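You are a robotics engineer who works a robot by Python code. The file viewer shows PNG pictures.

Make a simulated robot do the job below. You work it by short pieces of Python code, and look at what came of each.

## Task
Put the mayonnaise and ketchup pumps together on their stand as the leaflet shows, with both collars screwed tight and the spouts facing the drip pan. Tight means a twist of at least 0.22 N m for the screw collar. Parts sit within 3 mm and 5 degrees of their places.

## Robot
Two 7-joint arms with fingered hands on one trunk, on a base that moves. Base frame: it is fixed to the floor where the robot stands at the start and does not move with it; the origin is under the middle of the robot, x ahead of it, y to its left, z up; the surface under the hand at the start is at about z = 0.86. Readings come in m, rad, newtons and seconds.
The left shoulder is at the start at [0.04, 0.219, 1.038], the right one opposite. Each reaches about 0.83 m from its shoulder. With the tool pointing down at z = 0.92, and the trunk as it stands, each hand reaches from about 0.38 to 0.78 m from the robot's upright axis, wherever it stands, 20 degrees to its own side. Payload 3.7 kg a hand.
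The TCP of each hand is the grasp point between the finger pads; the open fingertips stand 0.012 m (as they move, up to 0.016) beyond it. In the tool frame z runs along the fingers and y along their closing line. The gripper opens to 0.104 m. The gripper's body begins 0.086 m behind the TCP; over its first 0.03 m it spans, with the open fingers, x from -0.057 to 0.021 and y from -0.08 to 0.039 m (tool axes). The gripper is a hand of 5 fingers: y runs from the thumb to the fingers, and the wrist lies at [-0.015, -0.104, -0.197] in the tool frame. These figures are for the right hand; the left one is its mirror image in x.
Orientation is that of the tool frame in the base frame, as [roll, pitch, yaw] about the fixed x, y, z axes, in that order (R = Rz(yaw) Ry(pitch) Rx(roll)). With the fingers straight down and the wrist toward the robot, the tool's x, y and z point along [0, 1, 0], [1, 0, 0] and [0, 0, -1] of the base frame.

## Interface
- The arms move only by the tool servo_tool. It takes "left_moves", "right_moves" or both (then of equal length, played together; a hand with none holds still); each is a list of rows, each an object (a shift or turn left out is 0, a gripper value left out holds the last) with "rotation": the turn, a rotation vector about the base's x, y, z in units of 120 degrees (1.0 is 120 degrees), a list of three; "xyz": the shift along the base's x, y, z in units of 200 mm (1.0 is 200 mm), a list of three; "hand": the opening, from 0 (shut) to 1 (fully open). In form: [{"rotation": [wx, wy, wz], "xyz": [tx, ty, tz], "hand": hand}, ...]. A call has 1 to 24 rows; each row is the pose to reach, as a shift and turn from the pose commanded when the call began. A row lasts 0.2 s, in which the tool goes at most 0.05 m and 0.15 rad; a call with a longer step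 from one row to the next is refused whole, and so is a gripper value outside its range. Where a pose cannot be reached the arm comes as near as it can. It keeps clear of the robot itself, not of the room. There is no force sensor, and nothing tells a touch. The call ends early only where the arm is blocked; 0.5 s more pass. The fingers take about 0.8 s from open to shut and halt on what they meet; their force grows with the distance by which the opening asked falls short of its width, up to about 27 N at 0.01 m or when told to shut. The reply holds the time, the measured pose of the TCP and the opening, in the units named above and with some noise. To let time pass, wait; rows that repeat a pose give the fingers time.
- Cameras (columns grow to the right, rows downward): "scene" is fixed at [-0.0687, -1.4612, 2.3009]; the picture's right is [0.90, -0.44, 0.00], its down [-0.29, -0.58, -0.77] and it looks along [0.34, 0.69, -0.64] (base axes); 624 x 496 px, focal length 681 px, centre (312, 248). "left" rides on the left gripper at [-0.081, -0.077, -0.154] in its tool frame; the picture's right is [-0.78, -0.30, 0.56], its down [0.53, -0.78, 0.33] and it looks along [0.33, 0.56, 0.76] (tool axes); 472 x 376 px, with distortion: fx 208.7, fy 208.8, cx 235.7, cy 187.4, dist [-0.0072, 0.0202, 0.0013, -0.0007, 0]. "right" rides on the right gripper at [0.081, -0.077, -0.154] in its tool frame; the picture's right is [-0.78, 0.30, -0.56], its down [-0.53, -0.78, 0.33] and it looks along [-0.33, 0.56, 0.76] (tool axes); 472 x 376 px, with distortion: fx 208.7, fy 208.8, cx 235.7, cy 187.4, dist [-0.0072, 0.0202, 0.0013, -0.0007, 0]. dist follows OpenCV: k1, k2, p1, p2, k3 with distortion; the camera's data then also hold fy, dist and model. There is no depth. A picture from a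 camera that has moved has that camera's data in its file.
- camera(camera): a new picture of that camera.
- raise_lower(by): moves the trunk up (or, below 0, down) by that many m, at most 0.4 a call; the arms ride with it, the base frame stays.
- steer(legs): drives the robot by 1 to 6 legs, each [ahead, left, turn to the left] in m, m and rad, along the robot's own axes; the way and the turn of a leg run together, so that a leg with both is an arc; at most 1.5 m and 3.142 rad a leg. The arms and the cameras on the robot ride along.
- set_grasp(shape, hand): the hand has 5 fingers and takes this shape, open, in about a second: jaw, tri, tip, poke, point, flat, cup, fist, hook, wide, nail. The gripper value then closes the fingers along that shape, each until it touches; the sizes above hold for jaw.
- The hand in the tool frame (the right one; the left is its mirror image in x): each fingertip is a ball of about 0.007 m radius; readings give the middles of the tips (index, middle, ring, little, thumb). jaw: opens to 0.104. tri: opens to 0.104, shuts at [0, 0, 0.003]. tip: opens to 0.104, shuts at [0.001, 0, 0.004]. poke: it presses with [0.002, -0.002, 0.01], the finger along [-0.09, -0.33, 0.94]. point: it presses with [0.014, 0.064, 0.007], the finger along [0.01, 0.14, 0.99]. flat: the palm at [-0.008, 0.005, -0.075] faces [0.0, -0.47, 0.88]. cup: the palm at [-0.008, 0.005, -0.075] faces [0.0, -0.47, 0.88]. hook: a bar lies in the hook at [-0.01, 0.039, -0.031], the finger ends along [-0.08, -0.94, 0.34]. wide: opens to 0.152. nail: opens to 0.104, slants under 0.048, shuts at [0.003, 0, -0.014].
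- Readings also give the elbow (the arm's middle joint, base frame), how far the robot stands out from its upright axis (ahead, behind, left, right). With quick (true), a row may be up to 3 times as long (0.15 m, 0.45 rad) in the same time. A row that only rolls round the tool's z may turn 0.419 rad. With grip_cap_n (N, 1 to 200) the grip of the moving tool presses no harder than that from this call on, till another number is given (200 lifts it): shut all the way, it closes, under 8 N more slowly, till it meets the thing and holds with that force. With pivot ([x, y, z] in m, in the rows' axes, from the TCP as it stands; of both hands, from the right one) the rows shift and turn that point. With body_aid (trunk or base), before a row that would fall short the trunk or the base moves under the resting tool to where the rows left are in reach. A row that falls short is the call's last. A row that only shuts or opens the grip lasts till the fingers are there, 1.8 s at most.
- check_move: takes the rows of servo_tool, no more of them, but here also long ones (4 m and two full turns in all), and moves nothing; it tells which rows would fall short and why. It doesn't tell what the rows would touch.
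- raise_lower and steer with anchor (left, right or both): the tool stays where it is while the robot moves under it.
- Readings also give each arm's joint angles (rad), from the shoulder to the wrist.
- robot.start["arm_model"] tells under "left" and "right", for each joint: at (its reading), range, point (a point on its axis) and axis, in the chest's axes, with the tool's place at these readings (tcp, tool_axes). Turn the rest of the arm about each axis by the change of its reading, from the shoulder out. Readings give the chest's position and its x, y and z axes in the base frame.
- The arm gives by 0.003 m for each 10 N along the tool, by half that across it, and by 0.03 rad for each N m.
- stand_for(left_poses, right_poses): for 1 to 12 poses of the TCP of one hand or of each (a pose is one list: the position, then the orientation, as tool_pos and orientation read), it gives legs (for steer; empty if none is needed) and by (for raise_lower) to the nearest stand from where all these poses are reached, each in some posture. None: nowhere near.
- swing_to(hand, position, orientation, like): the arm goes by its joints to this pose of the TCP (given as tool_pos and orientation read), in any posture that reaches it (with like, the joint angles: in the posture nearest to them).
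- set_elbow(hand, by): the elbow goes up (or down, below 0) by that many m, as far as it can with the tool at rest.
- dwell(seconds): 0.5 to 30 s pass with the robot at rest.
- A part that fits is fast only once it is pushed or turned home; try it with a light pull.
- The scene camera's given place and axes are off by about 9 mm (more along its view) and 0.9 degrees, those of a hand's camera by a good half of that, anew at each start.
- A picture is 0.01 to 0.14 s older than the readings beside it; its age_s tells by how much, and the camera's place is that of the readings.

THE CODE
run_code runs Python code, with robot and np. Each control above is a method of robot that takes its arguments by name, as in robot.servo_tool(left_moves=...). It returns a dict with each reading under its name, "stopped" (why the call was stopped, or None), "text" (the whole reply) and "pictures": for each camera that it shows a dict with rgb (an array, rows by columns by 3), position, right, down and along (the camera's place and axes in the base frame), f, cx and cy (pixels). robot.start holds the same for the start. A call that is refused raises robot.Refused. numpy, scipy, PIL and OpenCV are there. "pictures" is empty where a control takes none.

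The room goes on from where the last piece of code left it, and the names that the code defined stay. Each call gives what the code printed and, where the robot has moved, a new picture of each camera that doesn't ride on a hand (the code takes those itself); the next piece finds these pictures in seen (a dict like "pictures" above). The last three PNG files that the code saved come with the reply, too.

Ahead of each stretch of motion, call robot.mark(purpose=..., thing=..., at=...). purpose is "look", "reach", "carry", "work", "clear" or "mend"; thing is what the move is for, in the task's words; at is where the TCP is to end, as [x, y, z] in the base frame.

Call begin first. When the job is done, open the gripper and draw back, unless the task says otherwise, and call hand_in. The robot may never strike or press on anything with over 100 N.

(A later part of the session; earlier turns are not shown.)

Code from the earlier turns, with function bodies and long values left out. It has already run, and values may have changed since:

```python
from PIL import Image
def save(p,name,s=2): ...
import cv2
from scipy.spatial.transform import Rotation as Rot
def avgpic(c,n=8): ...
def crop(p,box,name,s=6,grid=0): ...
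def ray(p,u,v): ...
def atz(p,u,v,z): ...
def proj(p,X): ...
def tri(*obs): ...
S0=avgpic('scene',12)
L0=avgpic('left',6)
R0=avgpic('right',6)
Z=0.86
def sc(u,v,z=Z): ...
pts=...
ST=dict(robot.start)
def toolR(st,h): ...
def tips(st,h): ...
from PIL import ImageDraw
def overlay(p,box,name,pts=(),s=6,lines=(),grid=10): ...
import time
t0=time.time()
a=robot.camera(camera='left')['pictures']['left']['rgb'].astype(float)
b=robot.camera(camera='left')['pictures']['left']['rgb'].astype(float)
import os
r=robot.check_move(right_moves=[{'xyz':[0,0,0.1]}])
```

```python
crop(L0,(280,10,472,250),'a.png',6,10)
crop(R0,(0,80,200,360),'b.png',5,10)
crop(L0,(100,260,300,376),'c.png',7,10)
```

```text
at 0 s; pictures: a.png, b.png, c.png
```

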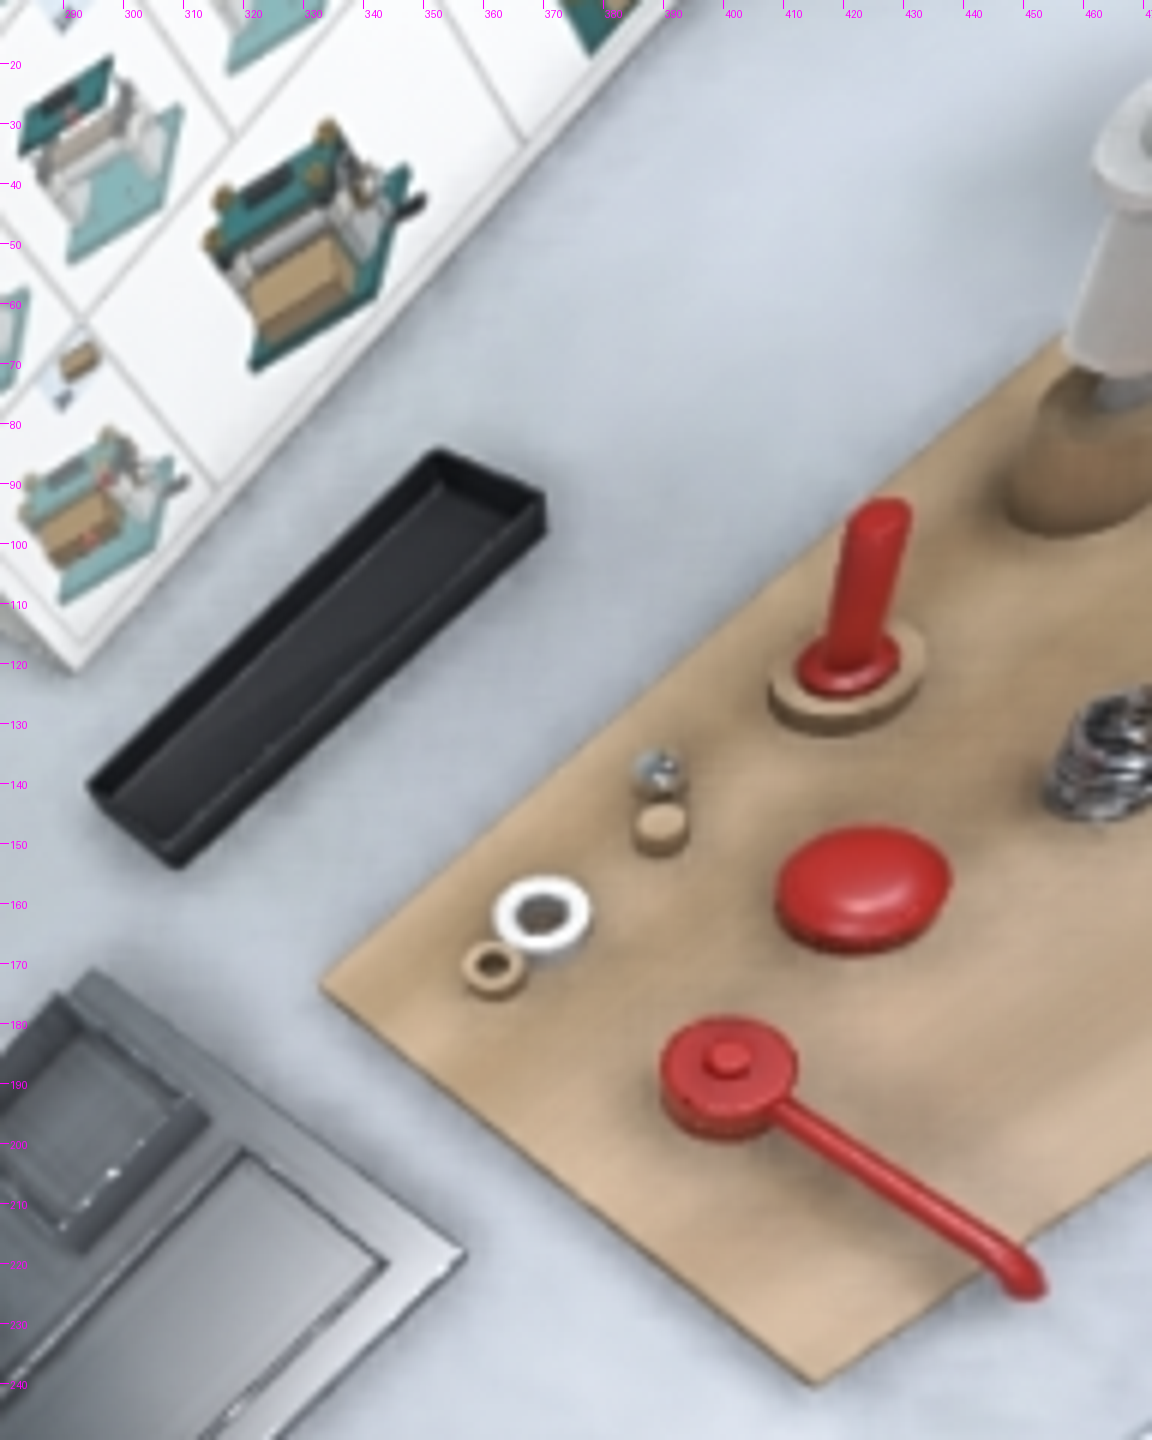

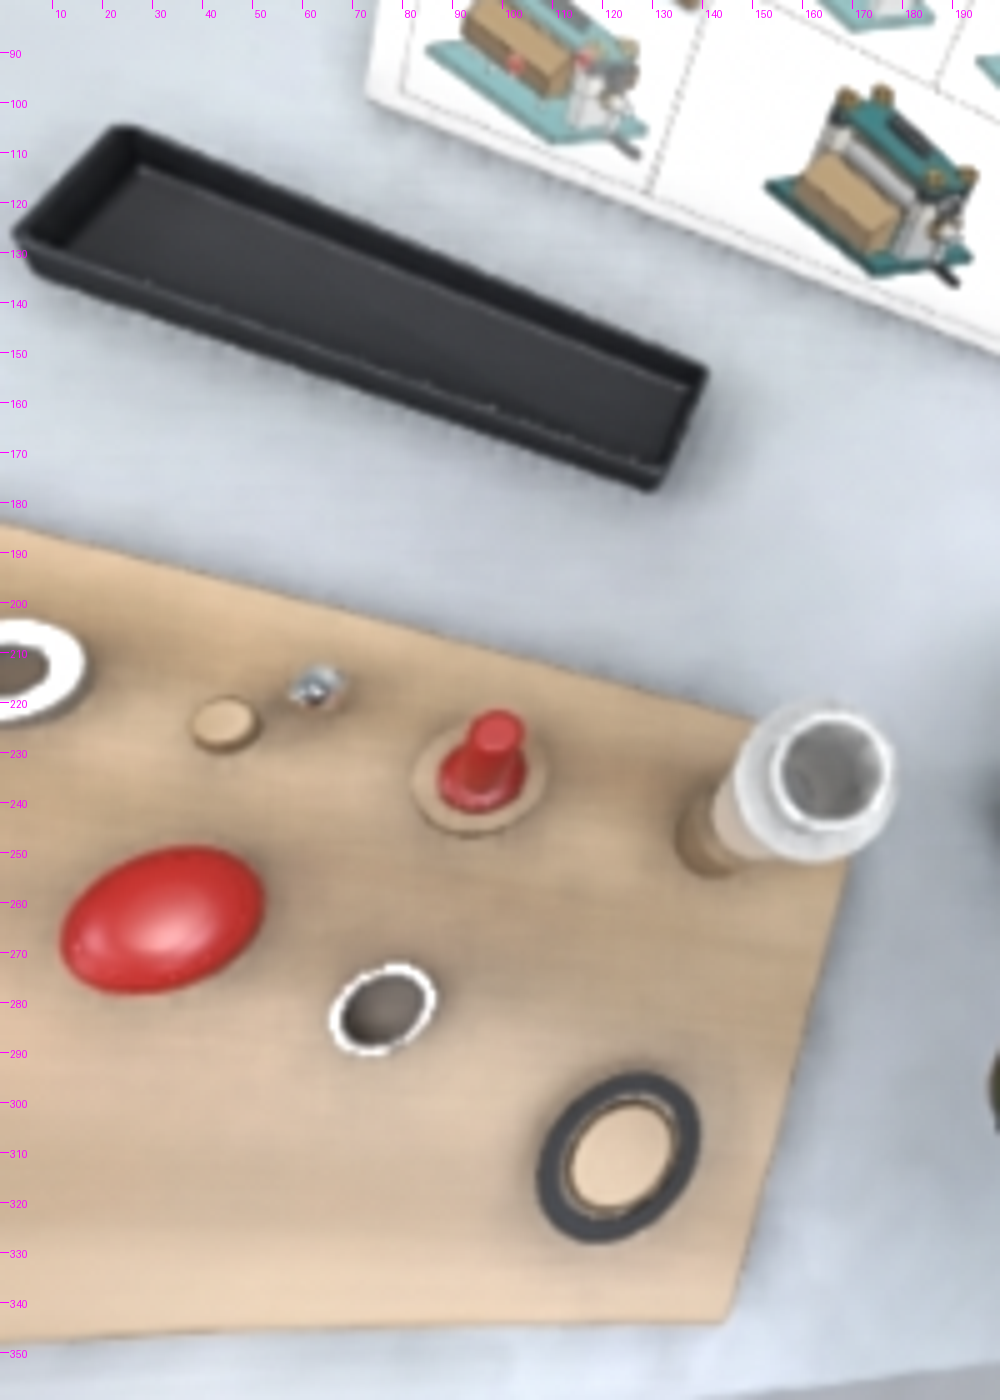

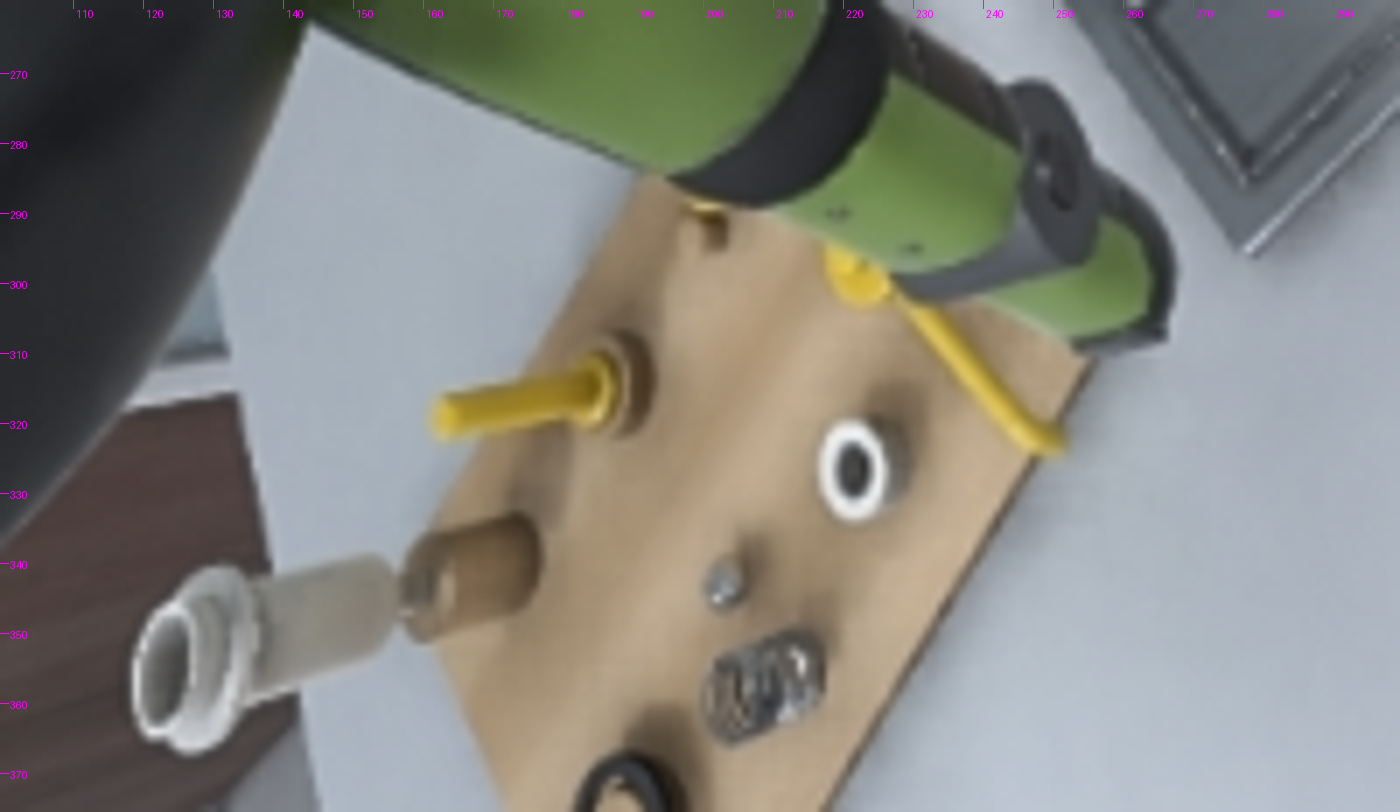

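```python
from scipy.optimize import least_squares
from scipy.sparse import lil_matrix
CAL={'scene':np.zeros(6),'left':np.zeros(6),'right':np.zeros(6)}
def camR(p): 
    M=np.array([p['right'],p['down'],p['along']]).T; U,_,Vt=np.linalg.svd(M); return U@Vt
def corr(p,c=None):
    raw=p.get('raw',p); c=CAL[raw['cam']] if c is None else c
    R=camR(raw); q=dict(raw); q['raw']=raw
    q['position']=np.array(raw['position'])+R@c[3:]; R2=R@Rot.from_rotvec(c[:3]).as_matrix()
    q['right'],q['down'],q['along']=R2.T; return q
S0['cam']='scene';L0['cam']='left';R0['cam']='right'
PICS={'S0':S0,'L0':L0,'R0':R0}
def cc(x0,y0,s): return lambda X,Y:(x0+X/s-.5,y0+Y/s-.5)
la,rb,sb,lc,lb,rc=cc(280,10,6),cc(0,80,5),cc(80,120,7),cc(100,260,7),cc(150,130,6),cc(150,130,6)
OBS={ 'panBL':{'L0':la(87,787),'R0':rb(120,122)},'panBR':{'L0':la(437,447),'R0':rb(709,370)},'panFR':{'L0':la(545,493),'R0':rb(660,478)},
'rball':{'L0':la(660,773),'R0':rb(317,688)},'rpeg':{'L0':la(661,821),'R0':rb(223,721)},'rpiston':{'L0':la(880,515),'R0':rb(497,732)},
'rknob':{'L0':la(863,885),'R0':rb(162,919),'S0':sb(870,1038)},'g1':{'L0':la(218,490),'R0':rb(648,196)},'g2':{'L0':la(237,140),'R0':rb(937,92)},'dBL':{'L0':la(76,673),'R0':rb(366,97)},
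'rboardFL':{'L0':la(815,1384),'S0':sb(605,1018)},'standFR':{'L0':la(466,1252),'S0':sb(708,916)},'standFL':{'L0':lb(770,996),'S0':sb(467,735)},
'rring':{'L0':la(542,914),'S0':sb(899,933)},'rspout':{'L0':la(729,1053),'S0':sb(766,955)},'ycyl':{'L0':lc(163,671),'S0':sb(290,256)},'yring':{'L0':lc(854,469),'S0':sb(372,581)},'yball':{'L0':lc(724,583),'S0':sb(317,538)},
}
tl,tr=tips(ST,'left'),tips(ST,'right')
KNOWN=[('S0',tl[4],sb(385,384),1),('S0',tl[0],sb(643,328),1),('S0',tr[2],sb(1255,786),2),
('R0',tr[0],rc(550,287),2),('R0',tr[1],rc(620,338),2),('R0',tr[2],rc(699,374),2),('L0',tl[0],lb(437,273),2),('L0',tl[1],lb(368,323),2),('L0',tl[2],lb(286,363),2),('R0',tr[4],rc(335,1005),3),('L0',tl[4],lb(660,1015),3)]
def ba0():
    names=list(OBS); X0=[tri(*[(PICS[k],*uv) for k,uv in OBS[n].items()])[0] for n in names]
    def res(x):
        cal={'scene':x[:6],'left':x[6:12],'right':x[12:18]}; X=x[18:].reshape(-1,3)
        Q={k:corr(p,cal[p['cam']]) for k,p in PICS.items()}
        r=[x[:3]/0.016,x[3:6]/0.009,x[6:9]/0.008,x[9:12]/0.004,x[12:15]/0.008,x[15:18]/0.004]
        for n,Xi in zip(names,X):
            for k,uv in OBS[n].items(): r.append((proj(Q[k],Xi)-uv)/0.5)
        for k,Xi,uv,s in KNOWN: r.append((proj(Q[k],Xi)-uv)/s)
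        return np.concatenate(r)
    s=least_squares(res,np.r_[np.zeros(18),np.ravel(X0)],loss='soft_l1')
    CAL['scene'],CAL['left'],CAL['right']=s.x[:6],s.x[6:12],s.x[12:18]
    print(CAL,np.std(s.fun)); 
    for n,Xi in zip(names,s.x[18:].reshape(-1,3)): print(n,Xi)
ba0()
Sc,Lc,Rc=corr(S0),corr(L0),corr(R0)
for k,(u,v) in pts.items(): print(k,atz(Sc,u,v,Z))
```

```text
{'scene': array([ 0.0233, -0.0086,  0.0109, -0.0005,  0.0017, -0.0005]), 'left': array([-0.0013,  0.0116,  0.0011,  0.0012,  0.0017,  0.004 ]), 'right': array([ 0.0045,  0.0002,  0.0009,  0.0024, -0.0011, -0.0032])} 0.3515609623733185
panBL [0.5214 0.3502 0.8781]
panBR [0.5556 0.187  0.8798]
panFR [0.5093 0.1778 0.881 ]
rball [0.4045 0.2139 0.8744]
rpeg [0.3878 0.2244 0.8793]
rpiston [0.4012 0.166  0.9431]
rknob [0.3434 0.2036 0.8795]
g1 [0.612  0.2436 0.8707]
g2 [0.6784 0.1788 0.9443]
dBL [0.5837 0.3275 0.8641]
rboardFL [0.2408 0.2895 0.8667]
standFR [0.3063 0.3377 0.8689]
standFL [0.2448 0.5354 0.868 ]
rring [0.3797 0.2652 0.8838]
rspout [0.3144 0.2592 0.8995]
ycyl [0.2497 0.8361 0.9867]
yring [0.2335 0.6721 0.8813]
yball [0.2198 0.7342 0.8751]
table near1 [ 0.4566 -0.579   0.86  ]
table near2 [ 0.5269 -0.7779  0.86  ]
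table near0 [0.1432 0.4433 0.86  ]
table farcorner [0.5908 1.0695 0.86  ]
table far [ 1.1569 -0.7735  0.86  ]
leaf BL [ 0.4495 -0.1104  0.86  ]
leaf BR [ 0.5428 -0.5248  0.86  ]
leaf foot [ 0.725  -0.4821  0.86  ]
dough BL [0.5933 0.3236 0.86  ]
dough foot [ 0.8885 -0.0158  0.86  ]
ycollar bottom [ 0.8898 -0.1199  0.86  ]
rcollar bottom [ 1.0378 -0.579   0.86  ]
ketchup FL [ 0.863  -0.6256  0.86  ]
ketchup FR [ 0.8916 -0.6679  0.86  ]
stand FL [0.2465 0.5462 0.86  ]
stand FR [0.3088 0.3486 0.86  ]
yboard1 [0.1144 0.8091 0.86  ]
yboard2 [0.25   0.5782 0.86  ]
yboard3 [0.3958 0.6626 0.86  ]
rboard [0.2427 0.2973 0.86  ]
pan [0.515  0.1857 0.86  ]
pan2 [0.5578 0.193  0.86  ]
at 0 s; pictures: none, as the robot has not moved
```

```python
TH=np.deg2rad(17.44)
def Rz(a): return Rot.from_euler('z',a).as_matrix()
RT=Rz(TH)
def W(a,b=None,z=None):
    v=np.array(a if b is None else [a,b,z],float); return v@RT.T
def T(X): return np.array(X)@RT
def leafplane(BL,BR,TL,TR):
    A=atz(Sc,*BL,0.862);B=atz(Sc,*BR,0.862); e=(B-A)/np.linalg.norm(B-A); n=np.cross([0,0,1],e)
    f=lambda x:np.r_[proj(Sc,A+x[0]*n+[0,0,x[1]])-TL,proj(Sc,B+x[0]*n+[0,0,x[1]])-TR]
    s=least_squares(f,[0.1,0.2]); x=s.x; print(x,s.fun)
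    return np.array([A,B,B+x[0]*n+[0,0,x[1]],A+x[0]*n+[0,0,x[1]]])
LEAF=leafplane((273.5,323),(371,412.5),(310.5,236.7),(420,315)); print(T(LEAF))
# dough leaflet
A=np.array([0.5837,0.3275,0.864])
print('dough TL',T(tri((Sc,288,150),(Lc,593/3,55/3))[0]),'TR',T(tri((Sc,380.5,200.5),(Rc,1016/3,195/3))[0]))
for z in [0.95,0.97,0.99]: print('yjar neck',z,T(atz(Sc,371,277,z)),'rjar neck',T(atz(Sc,515.2,362.5,z)))
print('ycollar',tri((Sc,401.7,272.6),(Rc,287,137.3)),T(tri((Sc,401.7,272.6),(Rc,287,137.3))[0]))
AM=robot.start['arm_model']
class Arm:
    def __init__(s,h):
        m=AM[h]; s.h=h; s.q0=np.array(m['at']); s.lim=np.array(m['range']); s.P=np.array(m['point']); s.A=np.array(m['axis']); s.A/=np.linalg.norm(s.A,axis=1)[:,None]
        s.tcp=np.array(m['tcp']); M=np.array(m['tool_axes']).T; U,_,Vt=np.linalg.svd(M); s.R0=U@Vt
    def fk(s,q):
        R=np.eye(3); t=np.zeros(3); Ps=[];As=[]
        for i in range(7):
            Ps.append(R@s.P[i]+t); As.append(R@s.A[i])
            a=s.A[i]; d=q[i]-s.q0[i]; K=np.array([[0,-a[2],a[1]],[a[2],0,-a[0]],[-a[1],a[0],0]]); Ri=np.eye(3)+np.sin(d)*K+(1-np.cos(d))*K@K
            t=t+R@(s.P[i]-Ri@s.P[i]); R=R@Ri
        return R@s.tcp+t,R@s.R0,np.array(Ps),np.array(As)
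    def ik(s,p,R,q,it=60,marg=0.03,center=0.0):
        q=np.array(q,float); lo,hi=s.lim[:,0]+marg,s.lim[:,1]-marg
        for k in range(it):
            t,Rc_,Ps,As=s.fk(q); e=np.r_[p-t,0.25*Rot.from_matrix(R@Rc_.T).as_rotvec()]
            if np.linalg.norm(e)<2e-4 and k>(8 if center else 0): return q,True
            J=np.r_[np.cross(As,t-Ps).T,0.25*As.T]
            w=np.ones(7)
            for _ in range(2):
                Jw=J*w; dq=w*(Jw.T@np.linalg.solve(Jw@Jw.T+2e-4*np.eye(6),e))
                bad=((q+dq<lo)&(dq<0))|((q+dq>hi)&(dq>0))
                if not bad.any(): break
                w[bad]=0.05
            if center and k<8:
                g=-(q-(lo+hi)/2)/((hi-lo)/2); g=np.sign(g)*np.abs(g)**5
                dq+=center*(np.eye(7)-np.linalg.pinv(J)@J)@g
            n=np.abs(dq).max(); dq*=min(1,0.3/max(n,1e-9)); q=np.clip(q+dq,lo,hi)
        return q,np.linalg.norm(e)<1.5e-3
ARM={h:Arm(h) for h in ['left','right']}
for h in ARM:
    t,R,Ps,As=ARM[h].fk(ST[h+'_joint angles']); print(t+ST['chest position'],Ps+ST['chest position'],np.linalg.norm(np.diff(Ps,axis=0),axis=1))
```

```text
[0.1486 0.2545] [ 0.625  -1.2179 -0.4888  1.0947]
[[ 0.3945 -0.2416  0.862 ]
 [ 0.3594 -0.6644  0.862 ]
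 [ 0.5074 -0.6767  1.1165]
 [ 0.5426 -0.2539  1.1165]]
dough TL [0.8072 0.1354 1.122 ] TR [ 0.8046 -0.2829  1.1226]
yjar neck 0.95 [ 0.6765 -0.3705  0.95  ] rjar neck [ 0.6929 -0.8623  0.95  ]
yjar neck 0.97 [ 0.659  -0.3853  0.97  ] rjar neck [ 0.6752 -0.8699  0.97  ]
yjar neck 0.99 [ 0.6415 -0.4002  0.99  ] rjar neck [ 0.6574 -0.8774  0.99  ]
ycollar (array([ 0.8908, -0.1166,  0.8873]), [array([-0.1,  0.2]), array([ 0.1, -0.2])]) [ 0.8149 -0.3783  0.8873]
[0.2843 0.4343 1.1424] [[ 0.0388  0.1509  1.0389]
 [ 0.0388  0.2194  1.0391]
 [ 0.0123  0.3061  1.068 ]
 [-0.036   0.5078  1.1498]
 [ 0.0319  0.5007  1.2172]
 [ 0.1798  0.4485  1.3397]
 [ 0.213   0.4487  1.2958]] [0.0685 0.0952 0.223  0.0959 0.1991 0.055 ]
[0.4193 0.0643 1.0901] [[ 0.0388 -0.1503  1.0383]
 [ 0.0388 -0.2188  1.0381]
 [ 0.1206 -0.2287  1.0858]
 [ 0.3108 -0.2325  1.2021]
 [ 0.3238 -0.1439  1.2361]
 [ 0.3149  0.0483  1.2873]
 [ 0.348   0.0485  1.2433]] [0.0685 0.0952 0.2229 0.0958 0.1992 0.0551]
at 0 s; pictures: none, as the robot has not moved
```

```python
crop(L0,(225,160,365,305),'a.png',10,10)
crop(S0,(140,195,215,255),'b.png',16,5)
def vert(p,uvb,uvt,zb):
    B=atz(p,*uvb,zb); s=least_squares(lambda h:proj(p,B+[0,0,h[0]])-uvt,[0.02]); return T(B),s.x[0],s.fun
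print(vert(Lc,lb(990,400),lb(972,375),0.868)); print(vert(Lc,lb(862,533),lb(843,513),0.868)); print(vert(Lc,lb(765,635),lb(724,620),0.868))
for k,uv in {'rec BR':lb(1025,430),'rec BL':lb(668,785),'rec FL':lb(772,935),'rec FR':la(388,1264),'BR':lb(873,250)}.items(): print(k,T(atz(Lc,*uv,0.873)))
```

```text
(array([0.4781, 0.2471, 0.868 ]), np.float64(0.02541520945961062), array([-0.3393,  0.2924]))
(array([0.4783, 0.3101, 0.868 ]), np.float64(0.022493332346399882), array([-0.5885,  0.9131]))
(array([0.4781, 0.3599, 0.868 ]), np.float64(0.03431387011841701), array([ 0.0517, -0.1333]))
rec BR [0.4604 0.2479 0.873 ]
rec BL [0.4639 0.4205 0.873 ]
rec FL [0.4055 0.4227 0.873 ]
rec FR [0.405  0.2477 0.873 ]
BR [0.5483 0.2314 0.873 ]
at 0 s; pictures: a.png, b.png
```

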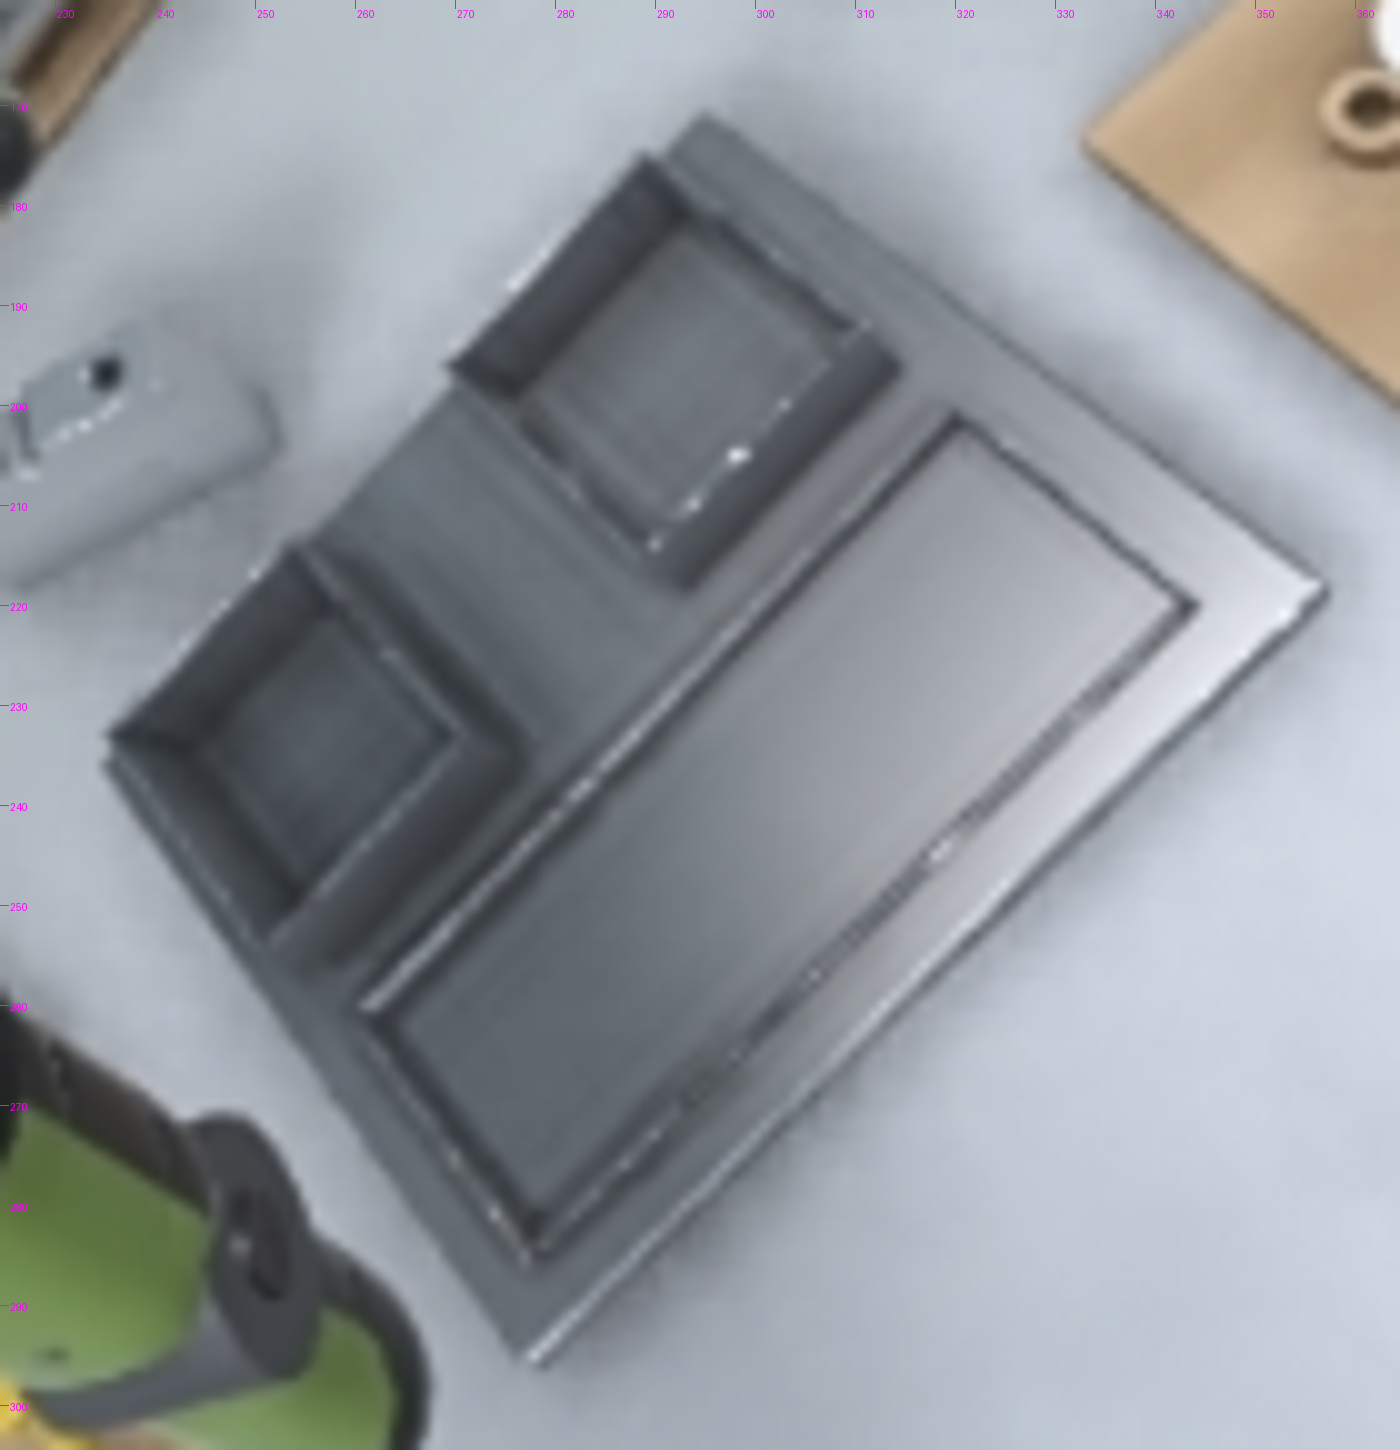

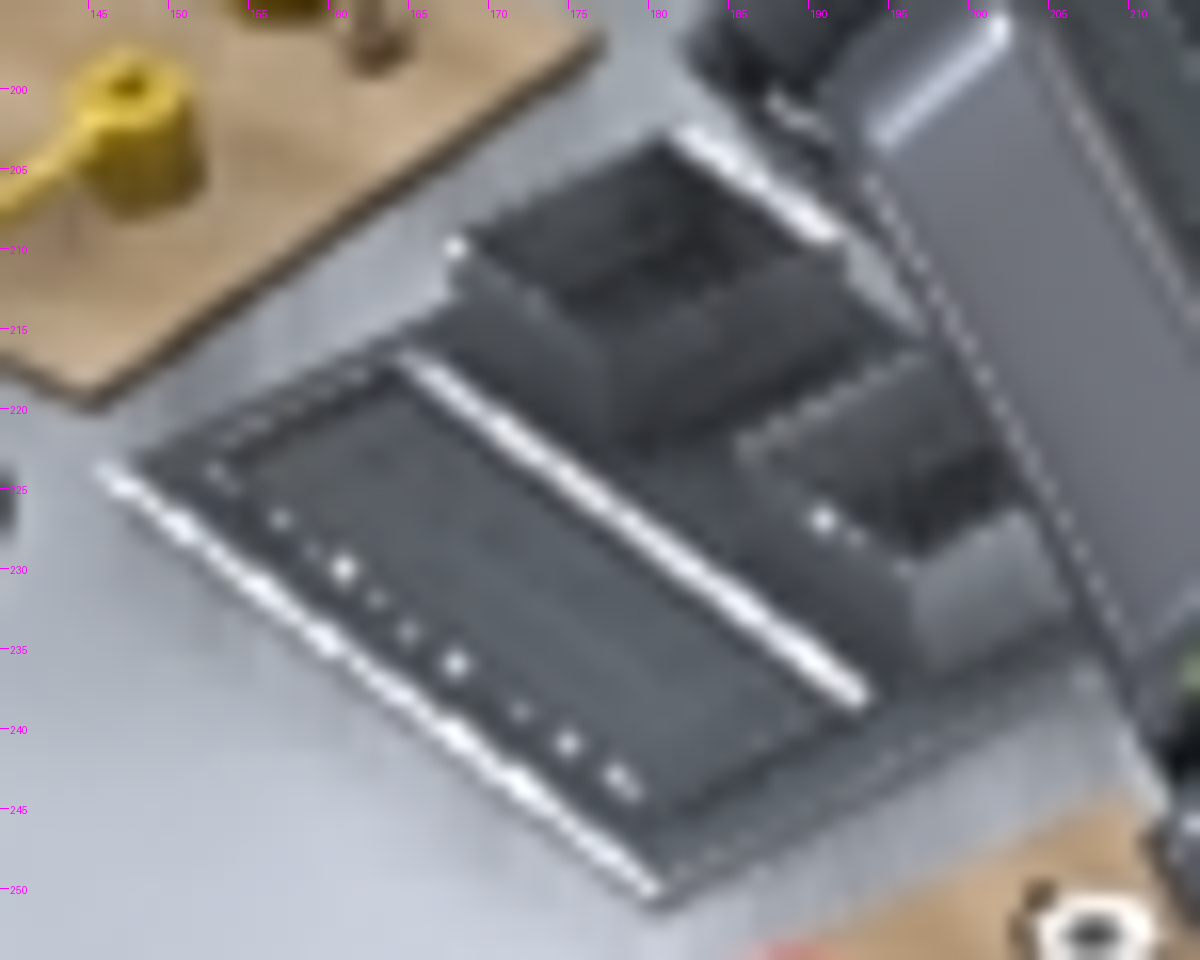

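```python
from scipy.spatial.transform import Slerp
RD=np.array([[0,1,0],[1,0,0],[0,0,-1.]])
def Rt(psi_deg,pitch=0,roll=0):
    # psi: direction of the fingers in the TABLE frame (deg); pitch>0 tips the tool's z forward (towards fingers' side)
    return Rz(TH+np.deg2rad(psi_deg))@Rot.from_euler('y',-np.deg2rad(pitch)).as_matrix()@Rot.from_euler('x',np.deg2rad(roll)).as_matrix()@RD
GRIP={'left':1.0,'right':1.0}
LOG=[]
def upd(r):
    for k,v in r.items():
        if k not in('pictures','text'): ST[k]=v
    LOG.append({k:v for k,v in r.items() if k!='pictures'})
    if r.get('stopped'): print('STOPPED:',r['stopped'])
    return r
def pos(h): return np.array(ST[h+'_tool_pos'])
def ori(h): return toolR(ST,h)
def psi(h):
    y=RT.T@ori(h)[:,1]; return np.rad2deg(np.arctan2(y[1],y[0]))
def show(hs=('left','right')):
    for h in hs:
        z=RT.T@ori(h)[:,2]
        print(h,'T',T(pos(h)),'psi %.2f'%psi(h),'tilt',np.round(np.rad2deg(z[:2]),2),'w',ST[h+'_width'],'elb',np.round(T(ST[h+'_elbow']),3),'q',np.round(ST[h+'_joint angles'],2))
    b=ST['robot x, y, heading']; print('t',ST['time'],'base',T([b[0],b[1],0])[:2],'hd %.1f'%np.rad2deg(b[2]-TH),'chest z',ST['chest position'][2])
def dense(h,wps,rad=0.03,start=None):
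    # wps: list of (pos,R or None,grip or None); returns a densely sampled path with rounded corners
    p0,R0_,g0=start if start else (pos(h),ori(h),GRIP[h])
    K=[(p0,R0_,g0)]
    for w in wps:
        w=list(w)+[None]*(3-len(w)); K.append((K[-1][0] if w[0] is None else np.array(w[0],float),K[-1][1] if w[1] is None else w[1],K[-1][2] if w[2] is None else w[2]))
    Ps=[p0];Q=[Rot.from_matrix(R0_).as_quat()];G=[g0];ds=0.001
    for (pa,Ra,ga),(pb,Rb,gb) in zip(K[:-1],K[1:]):
        w=Rot.from_matrix(Rb@Ra.T).as_rotvec(); L=max(np.linalg.norm(pb-pa),np.linalg.norm(w)/3,ds); n=int(np.ceil(L/ds))
        t=np.arange(1,n+1)/n; qs=(Rot.from_rotvec(t[:,None]*w)*Rot.from_matrix(Ra)).as_quat()
        for ti,q in zip(t,qs):
            Ps.append(pa+ti*(pb-pa)); Q.append(q if q@Q[-1]>0 else -q); G.append(ga+ti*(gb-ga))
    Ps,Q,G=np.array(Ps),np.array(Q),np.array(G); n=len(Ps); k=int(rad/ds)
    P2,Q2=Ps.copy(),Q.copy()
    for i in range(n):
        m=min(k,i,n-1-i)
        if m>0: P2[i]=Ps[i-m:i+m+1].mean(0); Q2[i]=Q[i-m:i+m+1].mean(0)
    Q2/=np.linalg.norm(Q2,axis=1)[:,None]
    return P2,Q2,G
def timing(path,v,vend,v0=None):
    Ps,Q,G=path
    d=np.maximum(np.linalg.norm(np.diff(Ps,axis=0),axis=1),2*np.arccos(np.clip(np.abs((Q[1:]*Q[:-1]).sum(1)),0,1))/3)+1e-7
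    s=np.r_[0,np.cumsum(d)]; L=s[-1]; sm=(s[1:]+s[:-1])/2
    v0=min(v,0.012) if v0 is None else v0
    vel=np.minimum(v,np.minimum(np.sqrt(v0**2+2*0.016*sm),np.sqrt(vend**2+2*0.010*(L-sm))))
    return np.r_[0,np.cumsum(d/vel)]
def mkrows(h,path,tt,n):
    Ps,Q,G=path; ti=np.arange(1,n+1)/n*tt[-1]
    p=np.stack([np.interp(ti,tt,Ps[:,i]) for i in range(3)],1); q=np.stack([np.interp(ti,tt,Q[:,i]) for i in range(4)],1); g=np.interp(ti,tt,G)
    return [(p[i],Rot.from_quat(q[i]).as_matrix(),float(np.clip(g[i],0,1))) for i in range(n)]
def torows(poses,p0,R0_):
    return [{'xyz':[float(x) for x in (p-p0)/0.2],'rotation':[float(x) for x in Rot.from_matrix(R@R0_.T).as_rotvec()/np.deg2rad(120)],'hand':g} for p,R,g in poses]
def plan(left=None,right=None,v=0.046,vend=0.006,rad=0.03,v0=None):
    D={h:dense(h,w,rad) for h,w in (('left',left),('right',right)) if w}
    TT={h:timing(D[h],v,min(v,vend),v0) for h in D}; n=max(1,int(np.ceil(max(t[-1] for t in TT.values()))))
    return {h:mkrows(h,D[h],TT[h],n) for h in D}
def run(PL,check=False,**kw):
    n=len(next(iter(PL.values()))); base={h:(pos(h),ori(h)) for h in PL}
    if check:
        st=max(1,int(np.ceil(n/24))); idx=list(range(n-1,-1,-st))[::-1]
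        r=robot.check_move(**{h+'_moves':torows([PL[h][i] for i in idx],*base[h]) for h in PL}); print(n,'rows:',r['text']); return r
    nc=int(np.ceil(n/24)); cuts=np.round(np.linspace(0,n,nc+1)).astype(int)
    for i0,i1 in zip(cuts[:-1],cuts[1:]):
        r=upd(robot.servo_tool(**{h+'_moves':torows(PL[h][i0:i1],*base[h]) for h in PL},**kw))
        for h in PL: base[h]=PL[h][i1-1][:2]; GRIP[h]=PL[h][i1-1][2]
        if r.get('stopped'): print(r['text']); break
    return r
def go(left=None,right=None,check=False,v=0.046,vend=0.006,rad=0.03,v0=None,**kw): return run(plan(left,right,v,vend,rad,v0),check,**kw)
def grip(left=None,right=None,n=1,**kw):
    a={}
    for h,g in (('left',left),('right',right)):
        if g is not None: a[h+'_moves']=[{'hand':float(g)}]*n; GRIP[h]=float(g)
    return upd(robot.servo_tool(**a,**kw))
def snap(cam,name,n=4):
    p=avgpic(cam,n); p['cam']=cam; p['st']=dict(ST); PICS[name]=p; return corr(p)
def pic(name): return corr(PICS[name])
def mark(purpose,thing,at): robot.mark(purpose=purpose,thing=thing,at=[round(float(x),4) for x in at])
MOUNT={}
for h,p in (('left',L0),('right',R0)):
    MOUNT[h]=(ori(h).T@(p['position']-pos(h)),ori(h).T@camR(p)); print(MOUNT[h])
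def vcam(h,p,R):
    raw=dict(PICS['L0' if h=='left' else 'R0']); raw['position']=p+R@MOUNT[h][0]; raw['right'],raw['down'],raw['along']=(R@MOUNT[h][1]).T; return corr(raw)
HM=np.zeros((376,472),np.uint8)
cv2.fillPoly(HM,[(np.array([(705,525),(775,475),(860,445),(930,443),(1000,510),(1290,700),(1416,685),(1416,1128),(1085,1128),(1065,1005),(975,920),(915,795),(770,863),(625,930),(590,890),(635,810),(725,745),(765,665),(865,615),(790,595),(745,580)])/3).astype(np.int32)],1)
def visible(h,c,X):
    X=np.atleast_2d(X); uv=np.atleast_2d(proj(c,X)); u=np.round(uv[:,0]).astype(int); v=np.round(uv[:,1]).astype(int)
    ok=(u>2)&(u<469)&(v>2)&(v<373)&((X-c['position'])@c['along']>0.02); M=HM if h=='right' else HM[:,::-1]
    return ok&(M[np.clip(v,0,375),np.clip(u,0,471)]==0),uv
def chest(): return np.array(ST['chest position']),np.array(ST['chest axes']).T
# leaflet reading pose search
def leafpt(s,t): return LEAF[0]+s[...,None]*(LEAF[1]-LEAF[0])+t[...,None]*(LEAF[3]-LEAF[0])
ss,tt_=np.meshgrid(np.linspace(0.03,0.97,14),np.linspace(0.04,0.88,9)); G_=leafpt(ss.ravel(),tt_.ravel())
e1=(LEAF[1]-LEAF[0]);e1/=np.linalg.norm(e1);e2=(LEAF[3]-LEAF[0]);e2/=np.linalg.norm(e2);nrm=np.cross(e1,e2)
rng=np.random.default_rng(0); best=[]
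for i in range(6000):
    x=np.array([rng.uniform(0.2,0.45),rng.uniform(-0.7,-0.25),rng.uniform(0.92,1.15),rng.uniform(-40,60),rng.uniform(-10,35)])
    p=W(x[:3]);R=Rt(x[3],x[4]); tp=p+np.array(ST['right_fingertips'])@R.T
    if ((tp-LEAF[0])@nrm).min()<0.05: continue
    c=vcam('right',p,R); ok,uv=visible('right',c,G_); J=np.stack([proj(c,G_+0.001*e1)-uv,proj(c,G_+0.001*e2)-uv],2); sv=np.linalg.svd(J,compute_uv=False)[:,1]
    best.append(((ok*np.minimum(sv,1.0)).mean(),ok.mean(),x))
best.sort(key=lambda t:-t[0])
for b in best[:10]:
    C,RC=chest(); q,ok=ARM['right'].ik(RC.T@(W(b[2][:3])-C),RC.T@Rt(*b[2][3:]),ST['right_joint angles'],100); print(np.round(b[:2],2),b[2],ok,np.round(q,2))
```

```text
(array([-0.0811, -0.0751, -0.155 ]), array([[-0.7759,  0.5356,  0.3333],
       [-0.2981, -0.7769,  0.5545],
       [ 0.556 ,  0.3309,  0.7625]]))
(array([ 0.0794, -0.0763, -0.1557]), array([[-0.775 , -0.5355, -0.3358],
       [ 0.2962, -0.777 ,  0.5555],
       [-0.5583,  0.331 ,  0.7607]]))
[0.64 0.9 ] [ 0.3835 -0.6356  1.0819 21.8349 21.7626] False [ 1.1   1.25 -0.35  1.47 -1.61  1.28 -2.97]
[0.62 0.79] [ 0.3886 -0.503   1.06   13.6855 28.3433] False [ 1.3   1.36 -0.75  1.84 -1.57  0.97 -2.97]
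[0.61 0.85] [ 0.3809 -0.5585  1.0965 14.9365 22.2586] False [ 1.31  1.24 -0.55  1.62 -1.6   1.29 -2.97]
[0.6 0.9] [ 0.3387 -0.6347  1.0655 17.1622 19.6672] False [ 0.89  1.31 -0.12  1.56 -1.62  1.35 -2.97]
[0.59 0.83] [ 0.3918 -0.5364  1.1012 21.3794 32.8885] False [ 1.01  1.3  -0.31  1.71 -1.51  1.07 -2.97]
[0.59 0.87] [ 0.3285 -0.6294  1.059  13.0809 28.9363] False [ 2.94  1.59 -2.53  1.76 -1.51  0.88 -2.97]
[0.58 0.81] [ 0.3345 -0.589   1.0169 11.9356 28.8019] False [ 2.47  1.62 -2.1   1.88 -1.57  0.78 -2.97]
[0.58 0.79] [ 0.3828 -0.5265  1.051  21.1454 31.8112] False [ 0.76  1.3  -0.17  1.84 -1.61  1.   -2.97]
[0.58 0.84] [ 0.3982 -0.4945  1.1183  8.9642 19.6266] False [ 1.71  1.17 -0.96  1.62 -1.57  1.31 -2.97]
[0.58 0.83] [ 0.359  -0.5931  1.0165 19.8272 33.8079] False [ 2.01  1.58 -1.74  1.88 -1.58  0.58 -2.97]
at 0 s; pictures: none, as the robot has not moved
```

```python
def follow(h,q,p0,R0_,p1,R1,n=12,center=0.15):
    sl=Slerp([0,1],Rot.from_matrix([R0_,R1]))
    for t in np.arange(1,n+1)/n:
        q,ok=ARM[h].ik(p0+t*(p1-p0),sl(t).as_matrix(),q,30,center=center)
    return q,ok
def psirange(h,p,q,ps0,pitch=0):
    out=[]
    for sgn in(-1,1):
        qq=q.copy(); a=ps0
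        while abs(a-ps0)<300:
            q2,ok=ARM[h].ik(p,Rt(a+sgn*10-17.44,pitch),qq,30,center=0.15)
            if not ok or np.abs(q2-qq).max()>0.9: break
            qq=q2;a+=sgn*10
        out.append((a,np.round(qq,1)))
    return out
for h,sg in(('left',1),('right',-1)):
    q0=np.array(ST[h+'_joint angles']); t0,R0_,_,_=ARM[h].fk(q0)
    for z in(-0.33,-0.15):
      for x,y in((0.35,0.3),(0.5,0.3),(0.5,0.05),(0.65,0.15)):
        p=np.array([x,sg*y,z]); q,ok=follow(h,q0,t0,R0_,p,Rt(-sg*20-17.44))
        print(h,p,ok,np.round(q,1),*psirange(h,p,q,-sg*20))
```

```text
left [ 0.35  0.3  -0.33] True [ 0.8  1.5 -1.3  2.3  0.7 -0.6  0.8] (-230, array([ 1.5,  0.8, -2. ,  1.9,  1.5, -1.8, -2.9])) (100, array([ 1.3,  0.9, -1.7,  2.1,  1.1, -2. ,  3. ]))
left [ 0.5   0.3  -0.33] True [ 0.6  1.  -0.7  1.8  1.  -1.   0.2] (-190, array([ 1.4,  0.5, -1.6,  0.8,  1.7, -2. , -3. ])) (130, array([ 1.4,  0.5, -1.8,  1.2,  1.4, -1.9,  2.9]))
left [ 0.5   0.05 -0.33] False [-1.1  2.5  0.7  2.   0.7 -0.6  1.7] (-20, array([-1.1,  2.5,  0.7,  2. ,  0.7, -0.6,  1.7])) (-20, array([-1.1,  2.5,  0.7,  2. ,  0.7, -0.6,  1.7]))
left [ 0.65  0.15 -0.33] False [-1.1  2.5  0.6  1.5  1.2 -0.3  1.1] (-20, array([-1.1,  2.5,  0.6,  1.5,  1.2, -0.3,  1.1])) (-20, array([-1.1,  2.5,  0.6,  1.5,  1.2, -0.3,  1.1]))
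left [ 0.35  0.3  -0.15] True [ 0.8  1.7 -0.7  2.4  1.5 -1.   0.5] (-220, array([ 2.1,  0.8, -2.1,  1.9,  2. , -2. , -2.9])) (-10, array([ 0.8,  1.7, -0.6,  2.5,  1.3, -1.1,  0.7]))
left [ 0.5   0.3  -0.15] True [-0.6  2.1  0.5  1.9  1.7 -0.6  0.3] (-120, array([-1.1,  2.5,  0.8,  1. ,  2.7, -1.6, -2. ])) (100, array([-1.1,  2.5,  1. ,  1.5,  1.6, -1.9,  2.5]))
left [ 0.5   0.05 -0.15] False [-1.1  2.5  1.2  1.9  1.3 -1.   1.2] (-20, array([-1.1,  2.5,  1.2,  1.9,  1.3, -1. ,  1.2])) (-20, array([-1.1,  2.5,  1.2,  1.9,  1.3, -1. ,  1.2]))
left [ 0.65  0.15 -0.15] False [-1.1  2.5  1.   1.4  1.7 -0.7  0.5] (-20, array([-1.1,  2.5,  1. ,  1.4,  1.7, -0.7,  0.5])) (-20, array([-1.1,  2.5,  1. ,  1.4,  1.7, -0.7,  0.5]))
right [ 0.35 -0.3  -0.33] True [ 1.1  1.5 -1.7  2.3 -2.5  0.7 -2.3] (-280, array([ 1.1,  1.4, -1.5,  1.9, -1.2,  0.9,  2. ])) (30, array([ 1.1,  1.6, -1.6,  2.2, -2.2,  0.6, -2.7]))
right [ 0.5  -0.3  -0.33] True [ 1.4  1.2 -1.8  1.8 -2.1  0.6 -2.6] (-280, array([ 1.3,  1. , -1.5,  1.3, -1. ,  1.1,  1.8])) (30, array([ 1.5,  1.1, -2. ,  1.7, -1.8,  0.5, -3. ]))
right [ 0.5  -0.05 -0.33] True [ 1.4  0.5 -1.9  1.8 -2.4  1.  -1.9] (-180, array([ 1.3, -0.3, -1.6,  0.1, -1.3,  2. ,  0.4])) (50, array([ 1.5,  0.6, -2. ,  1.7, -2. ,  0.6, -2.6]))
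right [ 0.65 -0.15 -0.33] True [ 1.4  0.5 -1.8  1.1 -1.9  0.6 -2.6] (-70, array([ 1.4, -0. , -1.9,  0.5, -2. ,  1.5, -1.2])) (20, array([ 1.4,  0.5, -1.8,  1.1, -1.9,  0.6, -2.6]))
right [ 0.35 -0.3  -0.15] True [ 1.7  1.6 -1.5  2.4 -1.7  1.1 -2.7] (10, array([ 1.6,  1.6, -1.4,  2.5, -1.8,  1.2, -2.4])) (30, array([ 1.6,  1.6, -1.4,  2.3, -1.6,  1.1, -2.9]))
right [ 0.5  -0.3  -0.15] True [ 1.7  1.2 -1.6  1.9 -1.7  1.1 -2.8] (-280, array([ 1.7,  1. , -1.7,  1.4, -0.9,  1.3,  2. ])) (20, array([ 1.7,  1.2, -1.6,  1.9, -1.7,  1.1, -2.8]))
right [ 0.5  -0.05 -0.15] True [ 1.8  0.6 -1.7  1.9 -1.9  1.1 -2. ] (-140, array([ 2. , -0.3, -2.5,  0.7, -0.5,  2. , -0.1])) (50, array([ 1.7,  0.6, -1.6,  1.8, -1.6,  1. , -2.8]))
right [ 0.65 -0.15 -0.15] True [ 1.7  0.5 -1.7  1.2 -1.7  1.  -2.7] (-80, array([ 1.7, -0.1, -1.9,  0.4, -1.8,  1.8, -1.3])) (20, array([ 1.7,  0.5, -1.7,  1.2, -1.7,  1. , -2.7]))
at 0 s; pictures: none, as the robot has not moved
```

```python
def simik(h,poses,q=None,C=None,RC=None,center=0.1):
    if C is None: C,RC=chest()
    q=np.array(ST[h+'_joint angles']) if q is None else q; out=[]
    for p,R,*_ in poses:
        q,ok=ARM[h].ik(RC.T@(p-C),RC.T@R,q,30,center=center); out.append((q,ok))
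    return out
best=[]
for i in range(6000):
    x=np.array([rng.uniform(0.25,0.45),rng.uniform(-0.62,-0.25),rng.uniform(0.95,1.15),rng.uniform(-40,0),rng.uniform(-10,30)])
    p=W(x[:3]);R=Rt(x[3],x[4]); tp=p+np.array(ST['right_fingertips'])@R.T
    if ((tp-LEAF[0])@nrm).min()<0.05: continue
    c=vcam('right',p,R); ok,uv=visible('right',c,G_); J=np.stack([proj(c,G_+0.001*e1)-uv,proj(c,G_+0.001*e2)-uv],2); sv=np.linalg.svd(J,compute_uv=False)[:,1]
    best.append(((ok*np.minimum(sv,1.0)).mean(),ok.mean(),x))
best.sort(key=lambda t:-t[0])
for b in best[:8]:
    o=simik('right',plan(right=[(W(b[2][:3]),Rt(*b[2][3:]))])['right']); print(np.round(b[:2],2),b[2],all(k for q,k in o),np.round(o[-1][0],2))
PAN0=np.array([0.5154,0.264,0.88]); PANpsi=11.8-17.44
r=go(left=[(PAN0+W(0,-0.011,0.07),Rt(PANpsi),0.72),(PAN0+W(0,-0.011,-0.006),None)],check=True)
show()
```

```text
code10:89: RuntimeWarning: invalid value encountered in cast
  X=np.atleast_2d(X); uv=np.atleast_2d(proj(c,X)); u=np.round(uv[:,0]).astype(int); v=np.round(uv[:,1]).astype(int)
[0.55 0.77] [ 0.3729 -0.493   1.0936 -2.7541 27.6671] True [ 1.93  1.41 -1.35  1.86 -1.61  1.01 -2.87]
[0.55 0.85] [ 0.3166 -0.553   1.0964 -0.252  25.336 ] False [ 1.02  1.45 -0.29  1.81 -1.57  1.22 -2.97]
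[0.55 0.81] [ 0.3766 -0.4545  1.1057 -1.6014 28.6871] True [ 1.97  1.37 -1.35  1.94 -1.66  1.03 -2.75]
[0.55 0.83] [ 0.2907 -0.5726  1.0383 -0.341  28.7123] False [ 2.21  1.72 -1.7   1.96 -1.57  0.93 -2.97]
[0.54 0.77] [ 0.3205 -0.5686  1.053  -1.8879 29.7204] False [ 2.02  1.64 -1.54  1.89 -1.57  0.87 -2.97]
[0.54 0.7 ] [ 0.3693 -0.4464  1.0143 -0.2909 29.9442] True [ 1.8   1.52 -1.46  2.13 -1.83  0.76 -2.67]
[0.54 0.89] [ 0.2679 -0.5214  1.0637 -6.1596 19.779 ] True [ 1.93  1.66 -1.26  1.98 -1.48  1.21 -2.97]
[0.54 0.71] [ 0.3666 -0.5061  1.0466 -1.0707 14.9313] True [ 1.82  1.35 -1.29  1.76 -1.55  1.18 -2.97]
12 rows: every row is in reach
left fingertips at the last pose, as now bent (base frame): [[0.578, 0.259, 0.871], [0.575, 0.276, 0.87], [0.573, 0.293, 0.874], [0.567, 0.307, 0.893], [0.462, 0.241, 0.872]]
left T [0.4023 0.3307 1.14  ] psi -17.37 tilt [ 0.03 -0.01] w 0.1037 elb [0.121 0.493 1.147] q [ 0.75  2.    0.06  1.83  2.02 -1.62  0.26]
right T [ 0.4211 -0.0615  1.088 ] psi -17.37 tilt [ 0.03 -0.01] w 0.1036 elb [ 0.228 -0.315  1.204] q [ 2.1   0.1  -1.33  1.58 -1.69  1.8  -1.69]
t 0.0 base [ 0.0002 -0.0027] hd -17.3 chest z 1.038
at 0 s; pictures: scene
```

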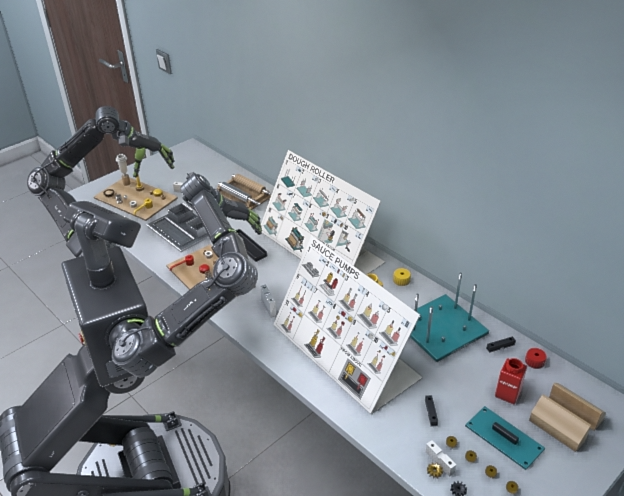

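```python
pre=PAN0+W(0,-0.011,0.065)
Lw=[(pre+[0,0,0.06],Rt(PANpsi),0.76),(pre,None)]
Rw=[(W(0.35,-0.25,1.095),Rt(-11,11)),(W(0.34,-0.48,1.085),Rt(-6,23))]
r=go(left=Lw,right=Rw,check=True)
if 'every row' in r['text']:
    mark('reach','drip pan (right hand: reads the leaflet)',pre)
    r=go(left=Lw,right=Rw,rad=0.05); print(r['text']); show()
    l=snap('left','L1'); rr=snap('right','R1',8); snap('scene','S1')
    save(l,'a.png',3); save(rr,'b.png',3)
    for h,p in (('left',PICS['L1']),('right',PICS['R1'])): print(ori(h).T@(p['position']-pos(h)),Rot.from_matrix(MOUNT[h][1].T@ori(h).T@camR(p)).as_rotvec())
    print(T(pre))
```

```text
12 rows: every row is in reach
left fingertips at the last pose, as now bent (base frame): [[0.578, 0.259, 0.942], [0.575, 0.276, 0.941], [0.573, 0.293, 0.945], [0.567, 0.307, 0.964], [0.462, 0.241, 0.943]]
right fingertips at the last pose, as now bent (base frame): [[0.521, -0.342, 1.106], [0.525, -0.358, 1.105], [0.527, -0.375, 1.109], [0.521, -0.392, 1.126], [0.416, -0.369, 1.061]]
time: 3.5
left_tool_pos: [0.5184, 0.2527, 0.9457]
left_orientation: [-3.139, 0.0, 1.774]
left_width: 0.0771
left_shape: jaw
left_fingertips: [[-0.0066, 0.0458, 0.0043], [0.0112, 0.0481, 0.0045], [0.0274, 0.0471, 0.0], [0.0424, 0.0475, -0.0137], [0.0001, -0.0474, 0.0036]]
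left_joint angles: [-0.644, 2.375, 0.686, 1.895, 1.497, -0.969, 1.241]
left_elbow: [0.1966, 0.428, 1.2189]
right_tool_pos: [0.4679, -0.3569, 1.086]
right_orientation: [2.742, -0.003, 1.77]
right_width: 0.1036
right_shape: jaw
right_fingertips: [[0.0066, 0.0585, 0.0031], [-0.0115, 0.0596, 0.004], [-0.0287, 0.0591, -0.0004], [-0.0432, 0.0572, -0.018], [-0.0002, -0.0589, 0.0014]]
right_joint angles: [1.974, 1.45, -1.328, 1.967, -1.632, 1.159, -2.756]
right_elbow: [0.0918, -0.5316, 1.0643]
left joints allow a turn about the tool's z of: [2.269, -1.047]
right joints allow a turn about the tool's z of: [5.585, -0.175]
trunk travel left (down, up): [-0.275, 0.196]
robot x, y, heading: [0.001, -0.0025, 0.002]
stands out: [0.59, 0.409, 0.509, 0.598]
chest position: [-0.0004, -0.0028, 1.0369]
chest axes: [[1.0, 0.0, -0.0007], [0.0, 1.0, 0.0006], [0.0007, -0.0006, 1.0]]
left T [0.5703 0.0857 0.9457] psi -5.80 tilt [-0.15  0.02] w 0.0771 elb [0.316 0.349 1.219] q [-0.64  2.38  0.69  1.9   1.5  -0.97  1.24]
right T [ 0.3394 -0.4807  1.086 ] psi -6.10 tilt [22.18 -2.18] w 0.1036 elb [-0.072 -0.535  1.064] q [ 1.97  1.45 -1.33  1.97 -1.63  1.16 -2.76]
t 3.5 base [ 0.0002 -0.0027] hd -17.3 chest z 1.0369
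[-0.0794 -0.0768 -0.1558] [ 0.0015 -0.0019  0.0009]
[ 0.0805 -0.0763 -0.1537] [ 0.0017 -0.0026 -0.0001]
[0.5708 0.0864 0.945 ]
at 4 s; pictures: scene, a.png, b.png
```

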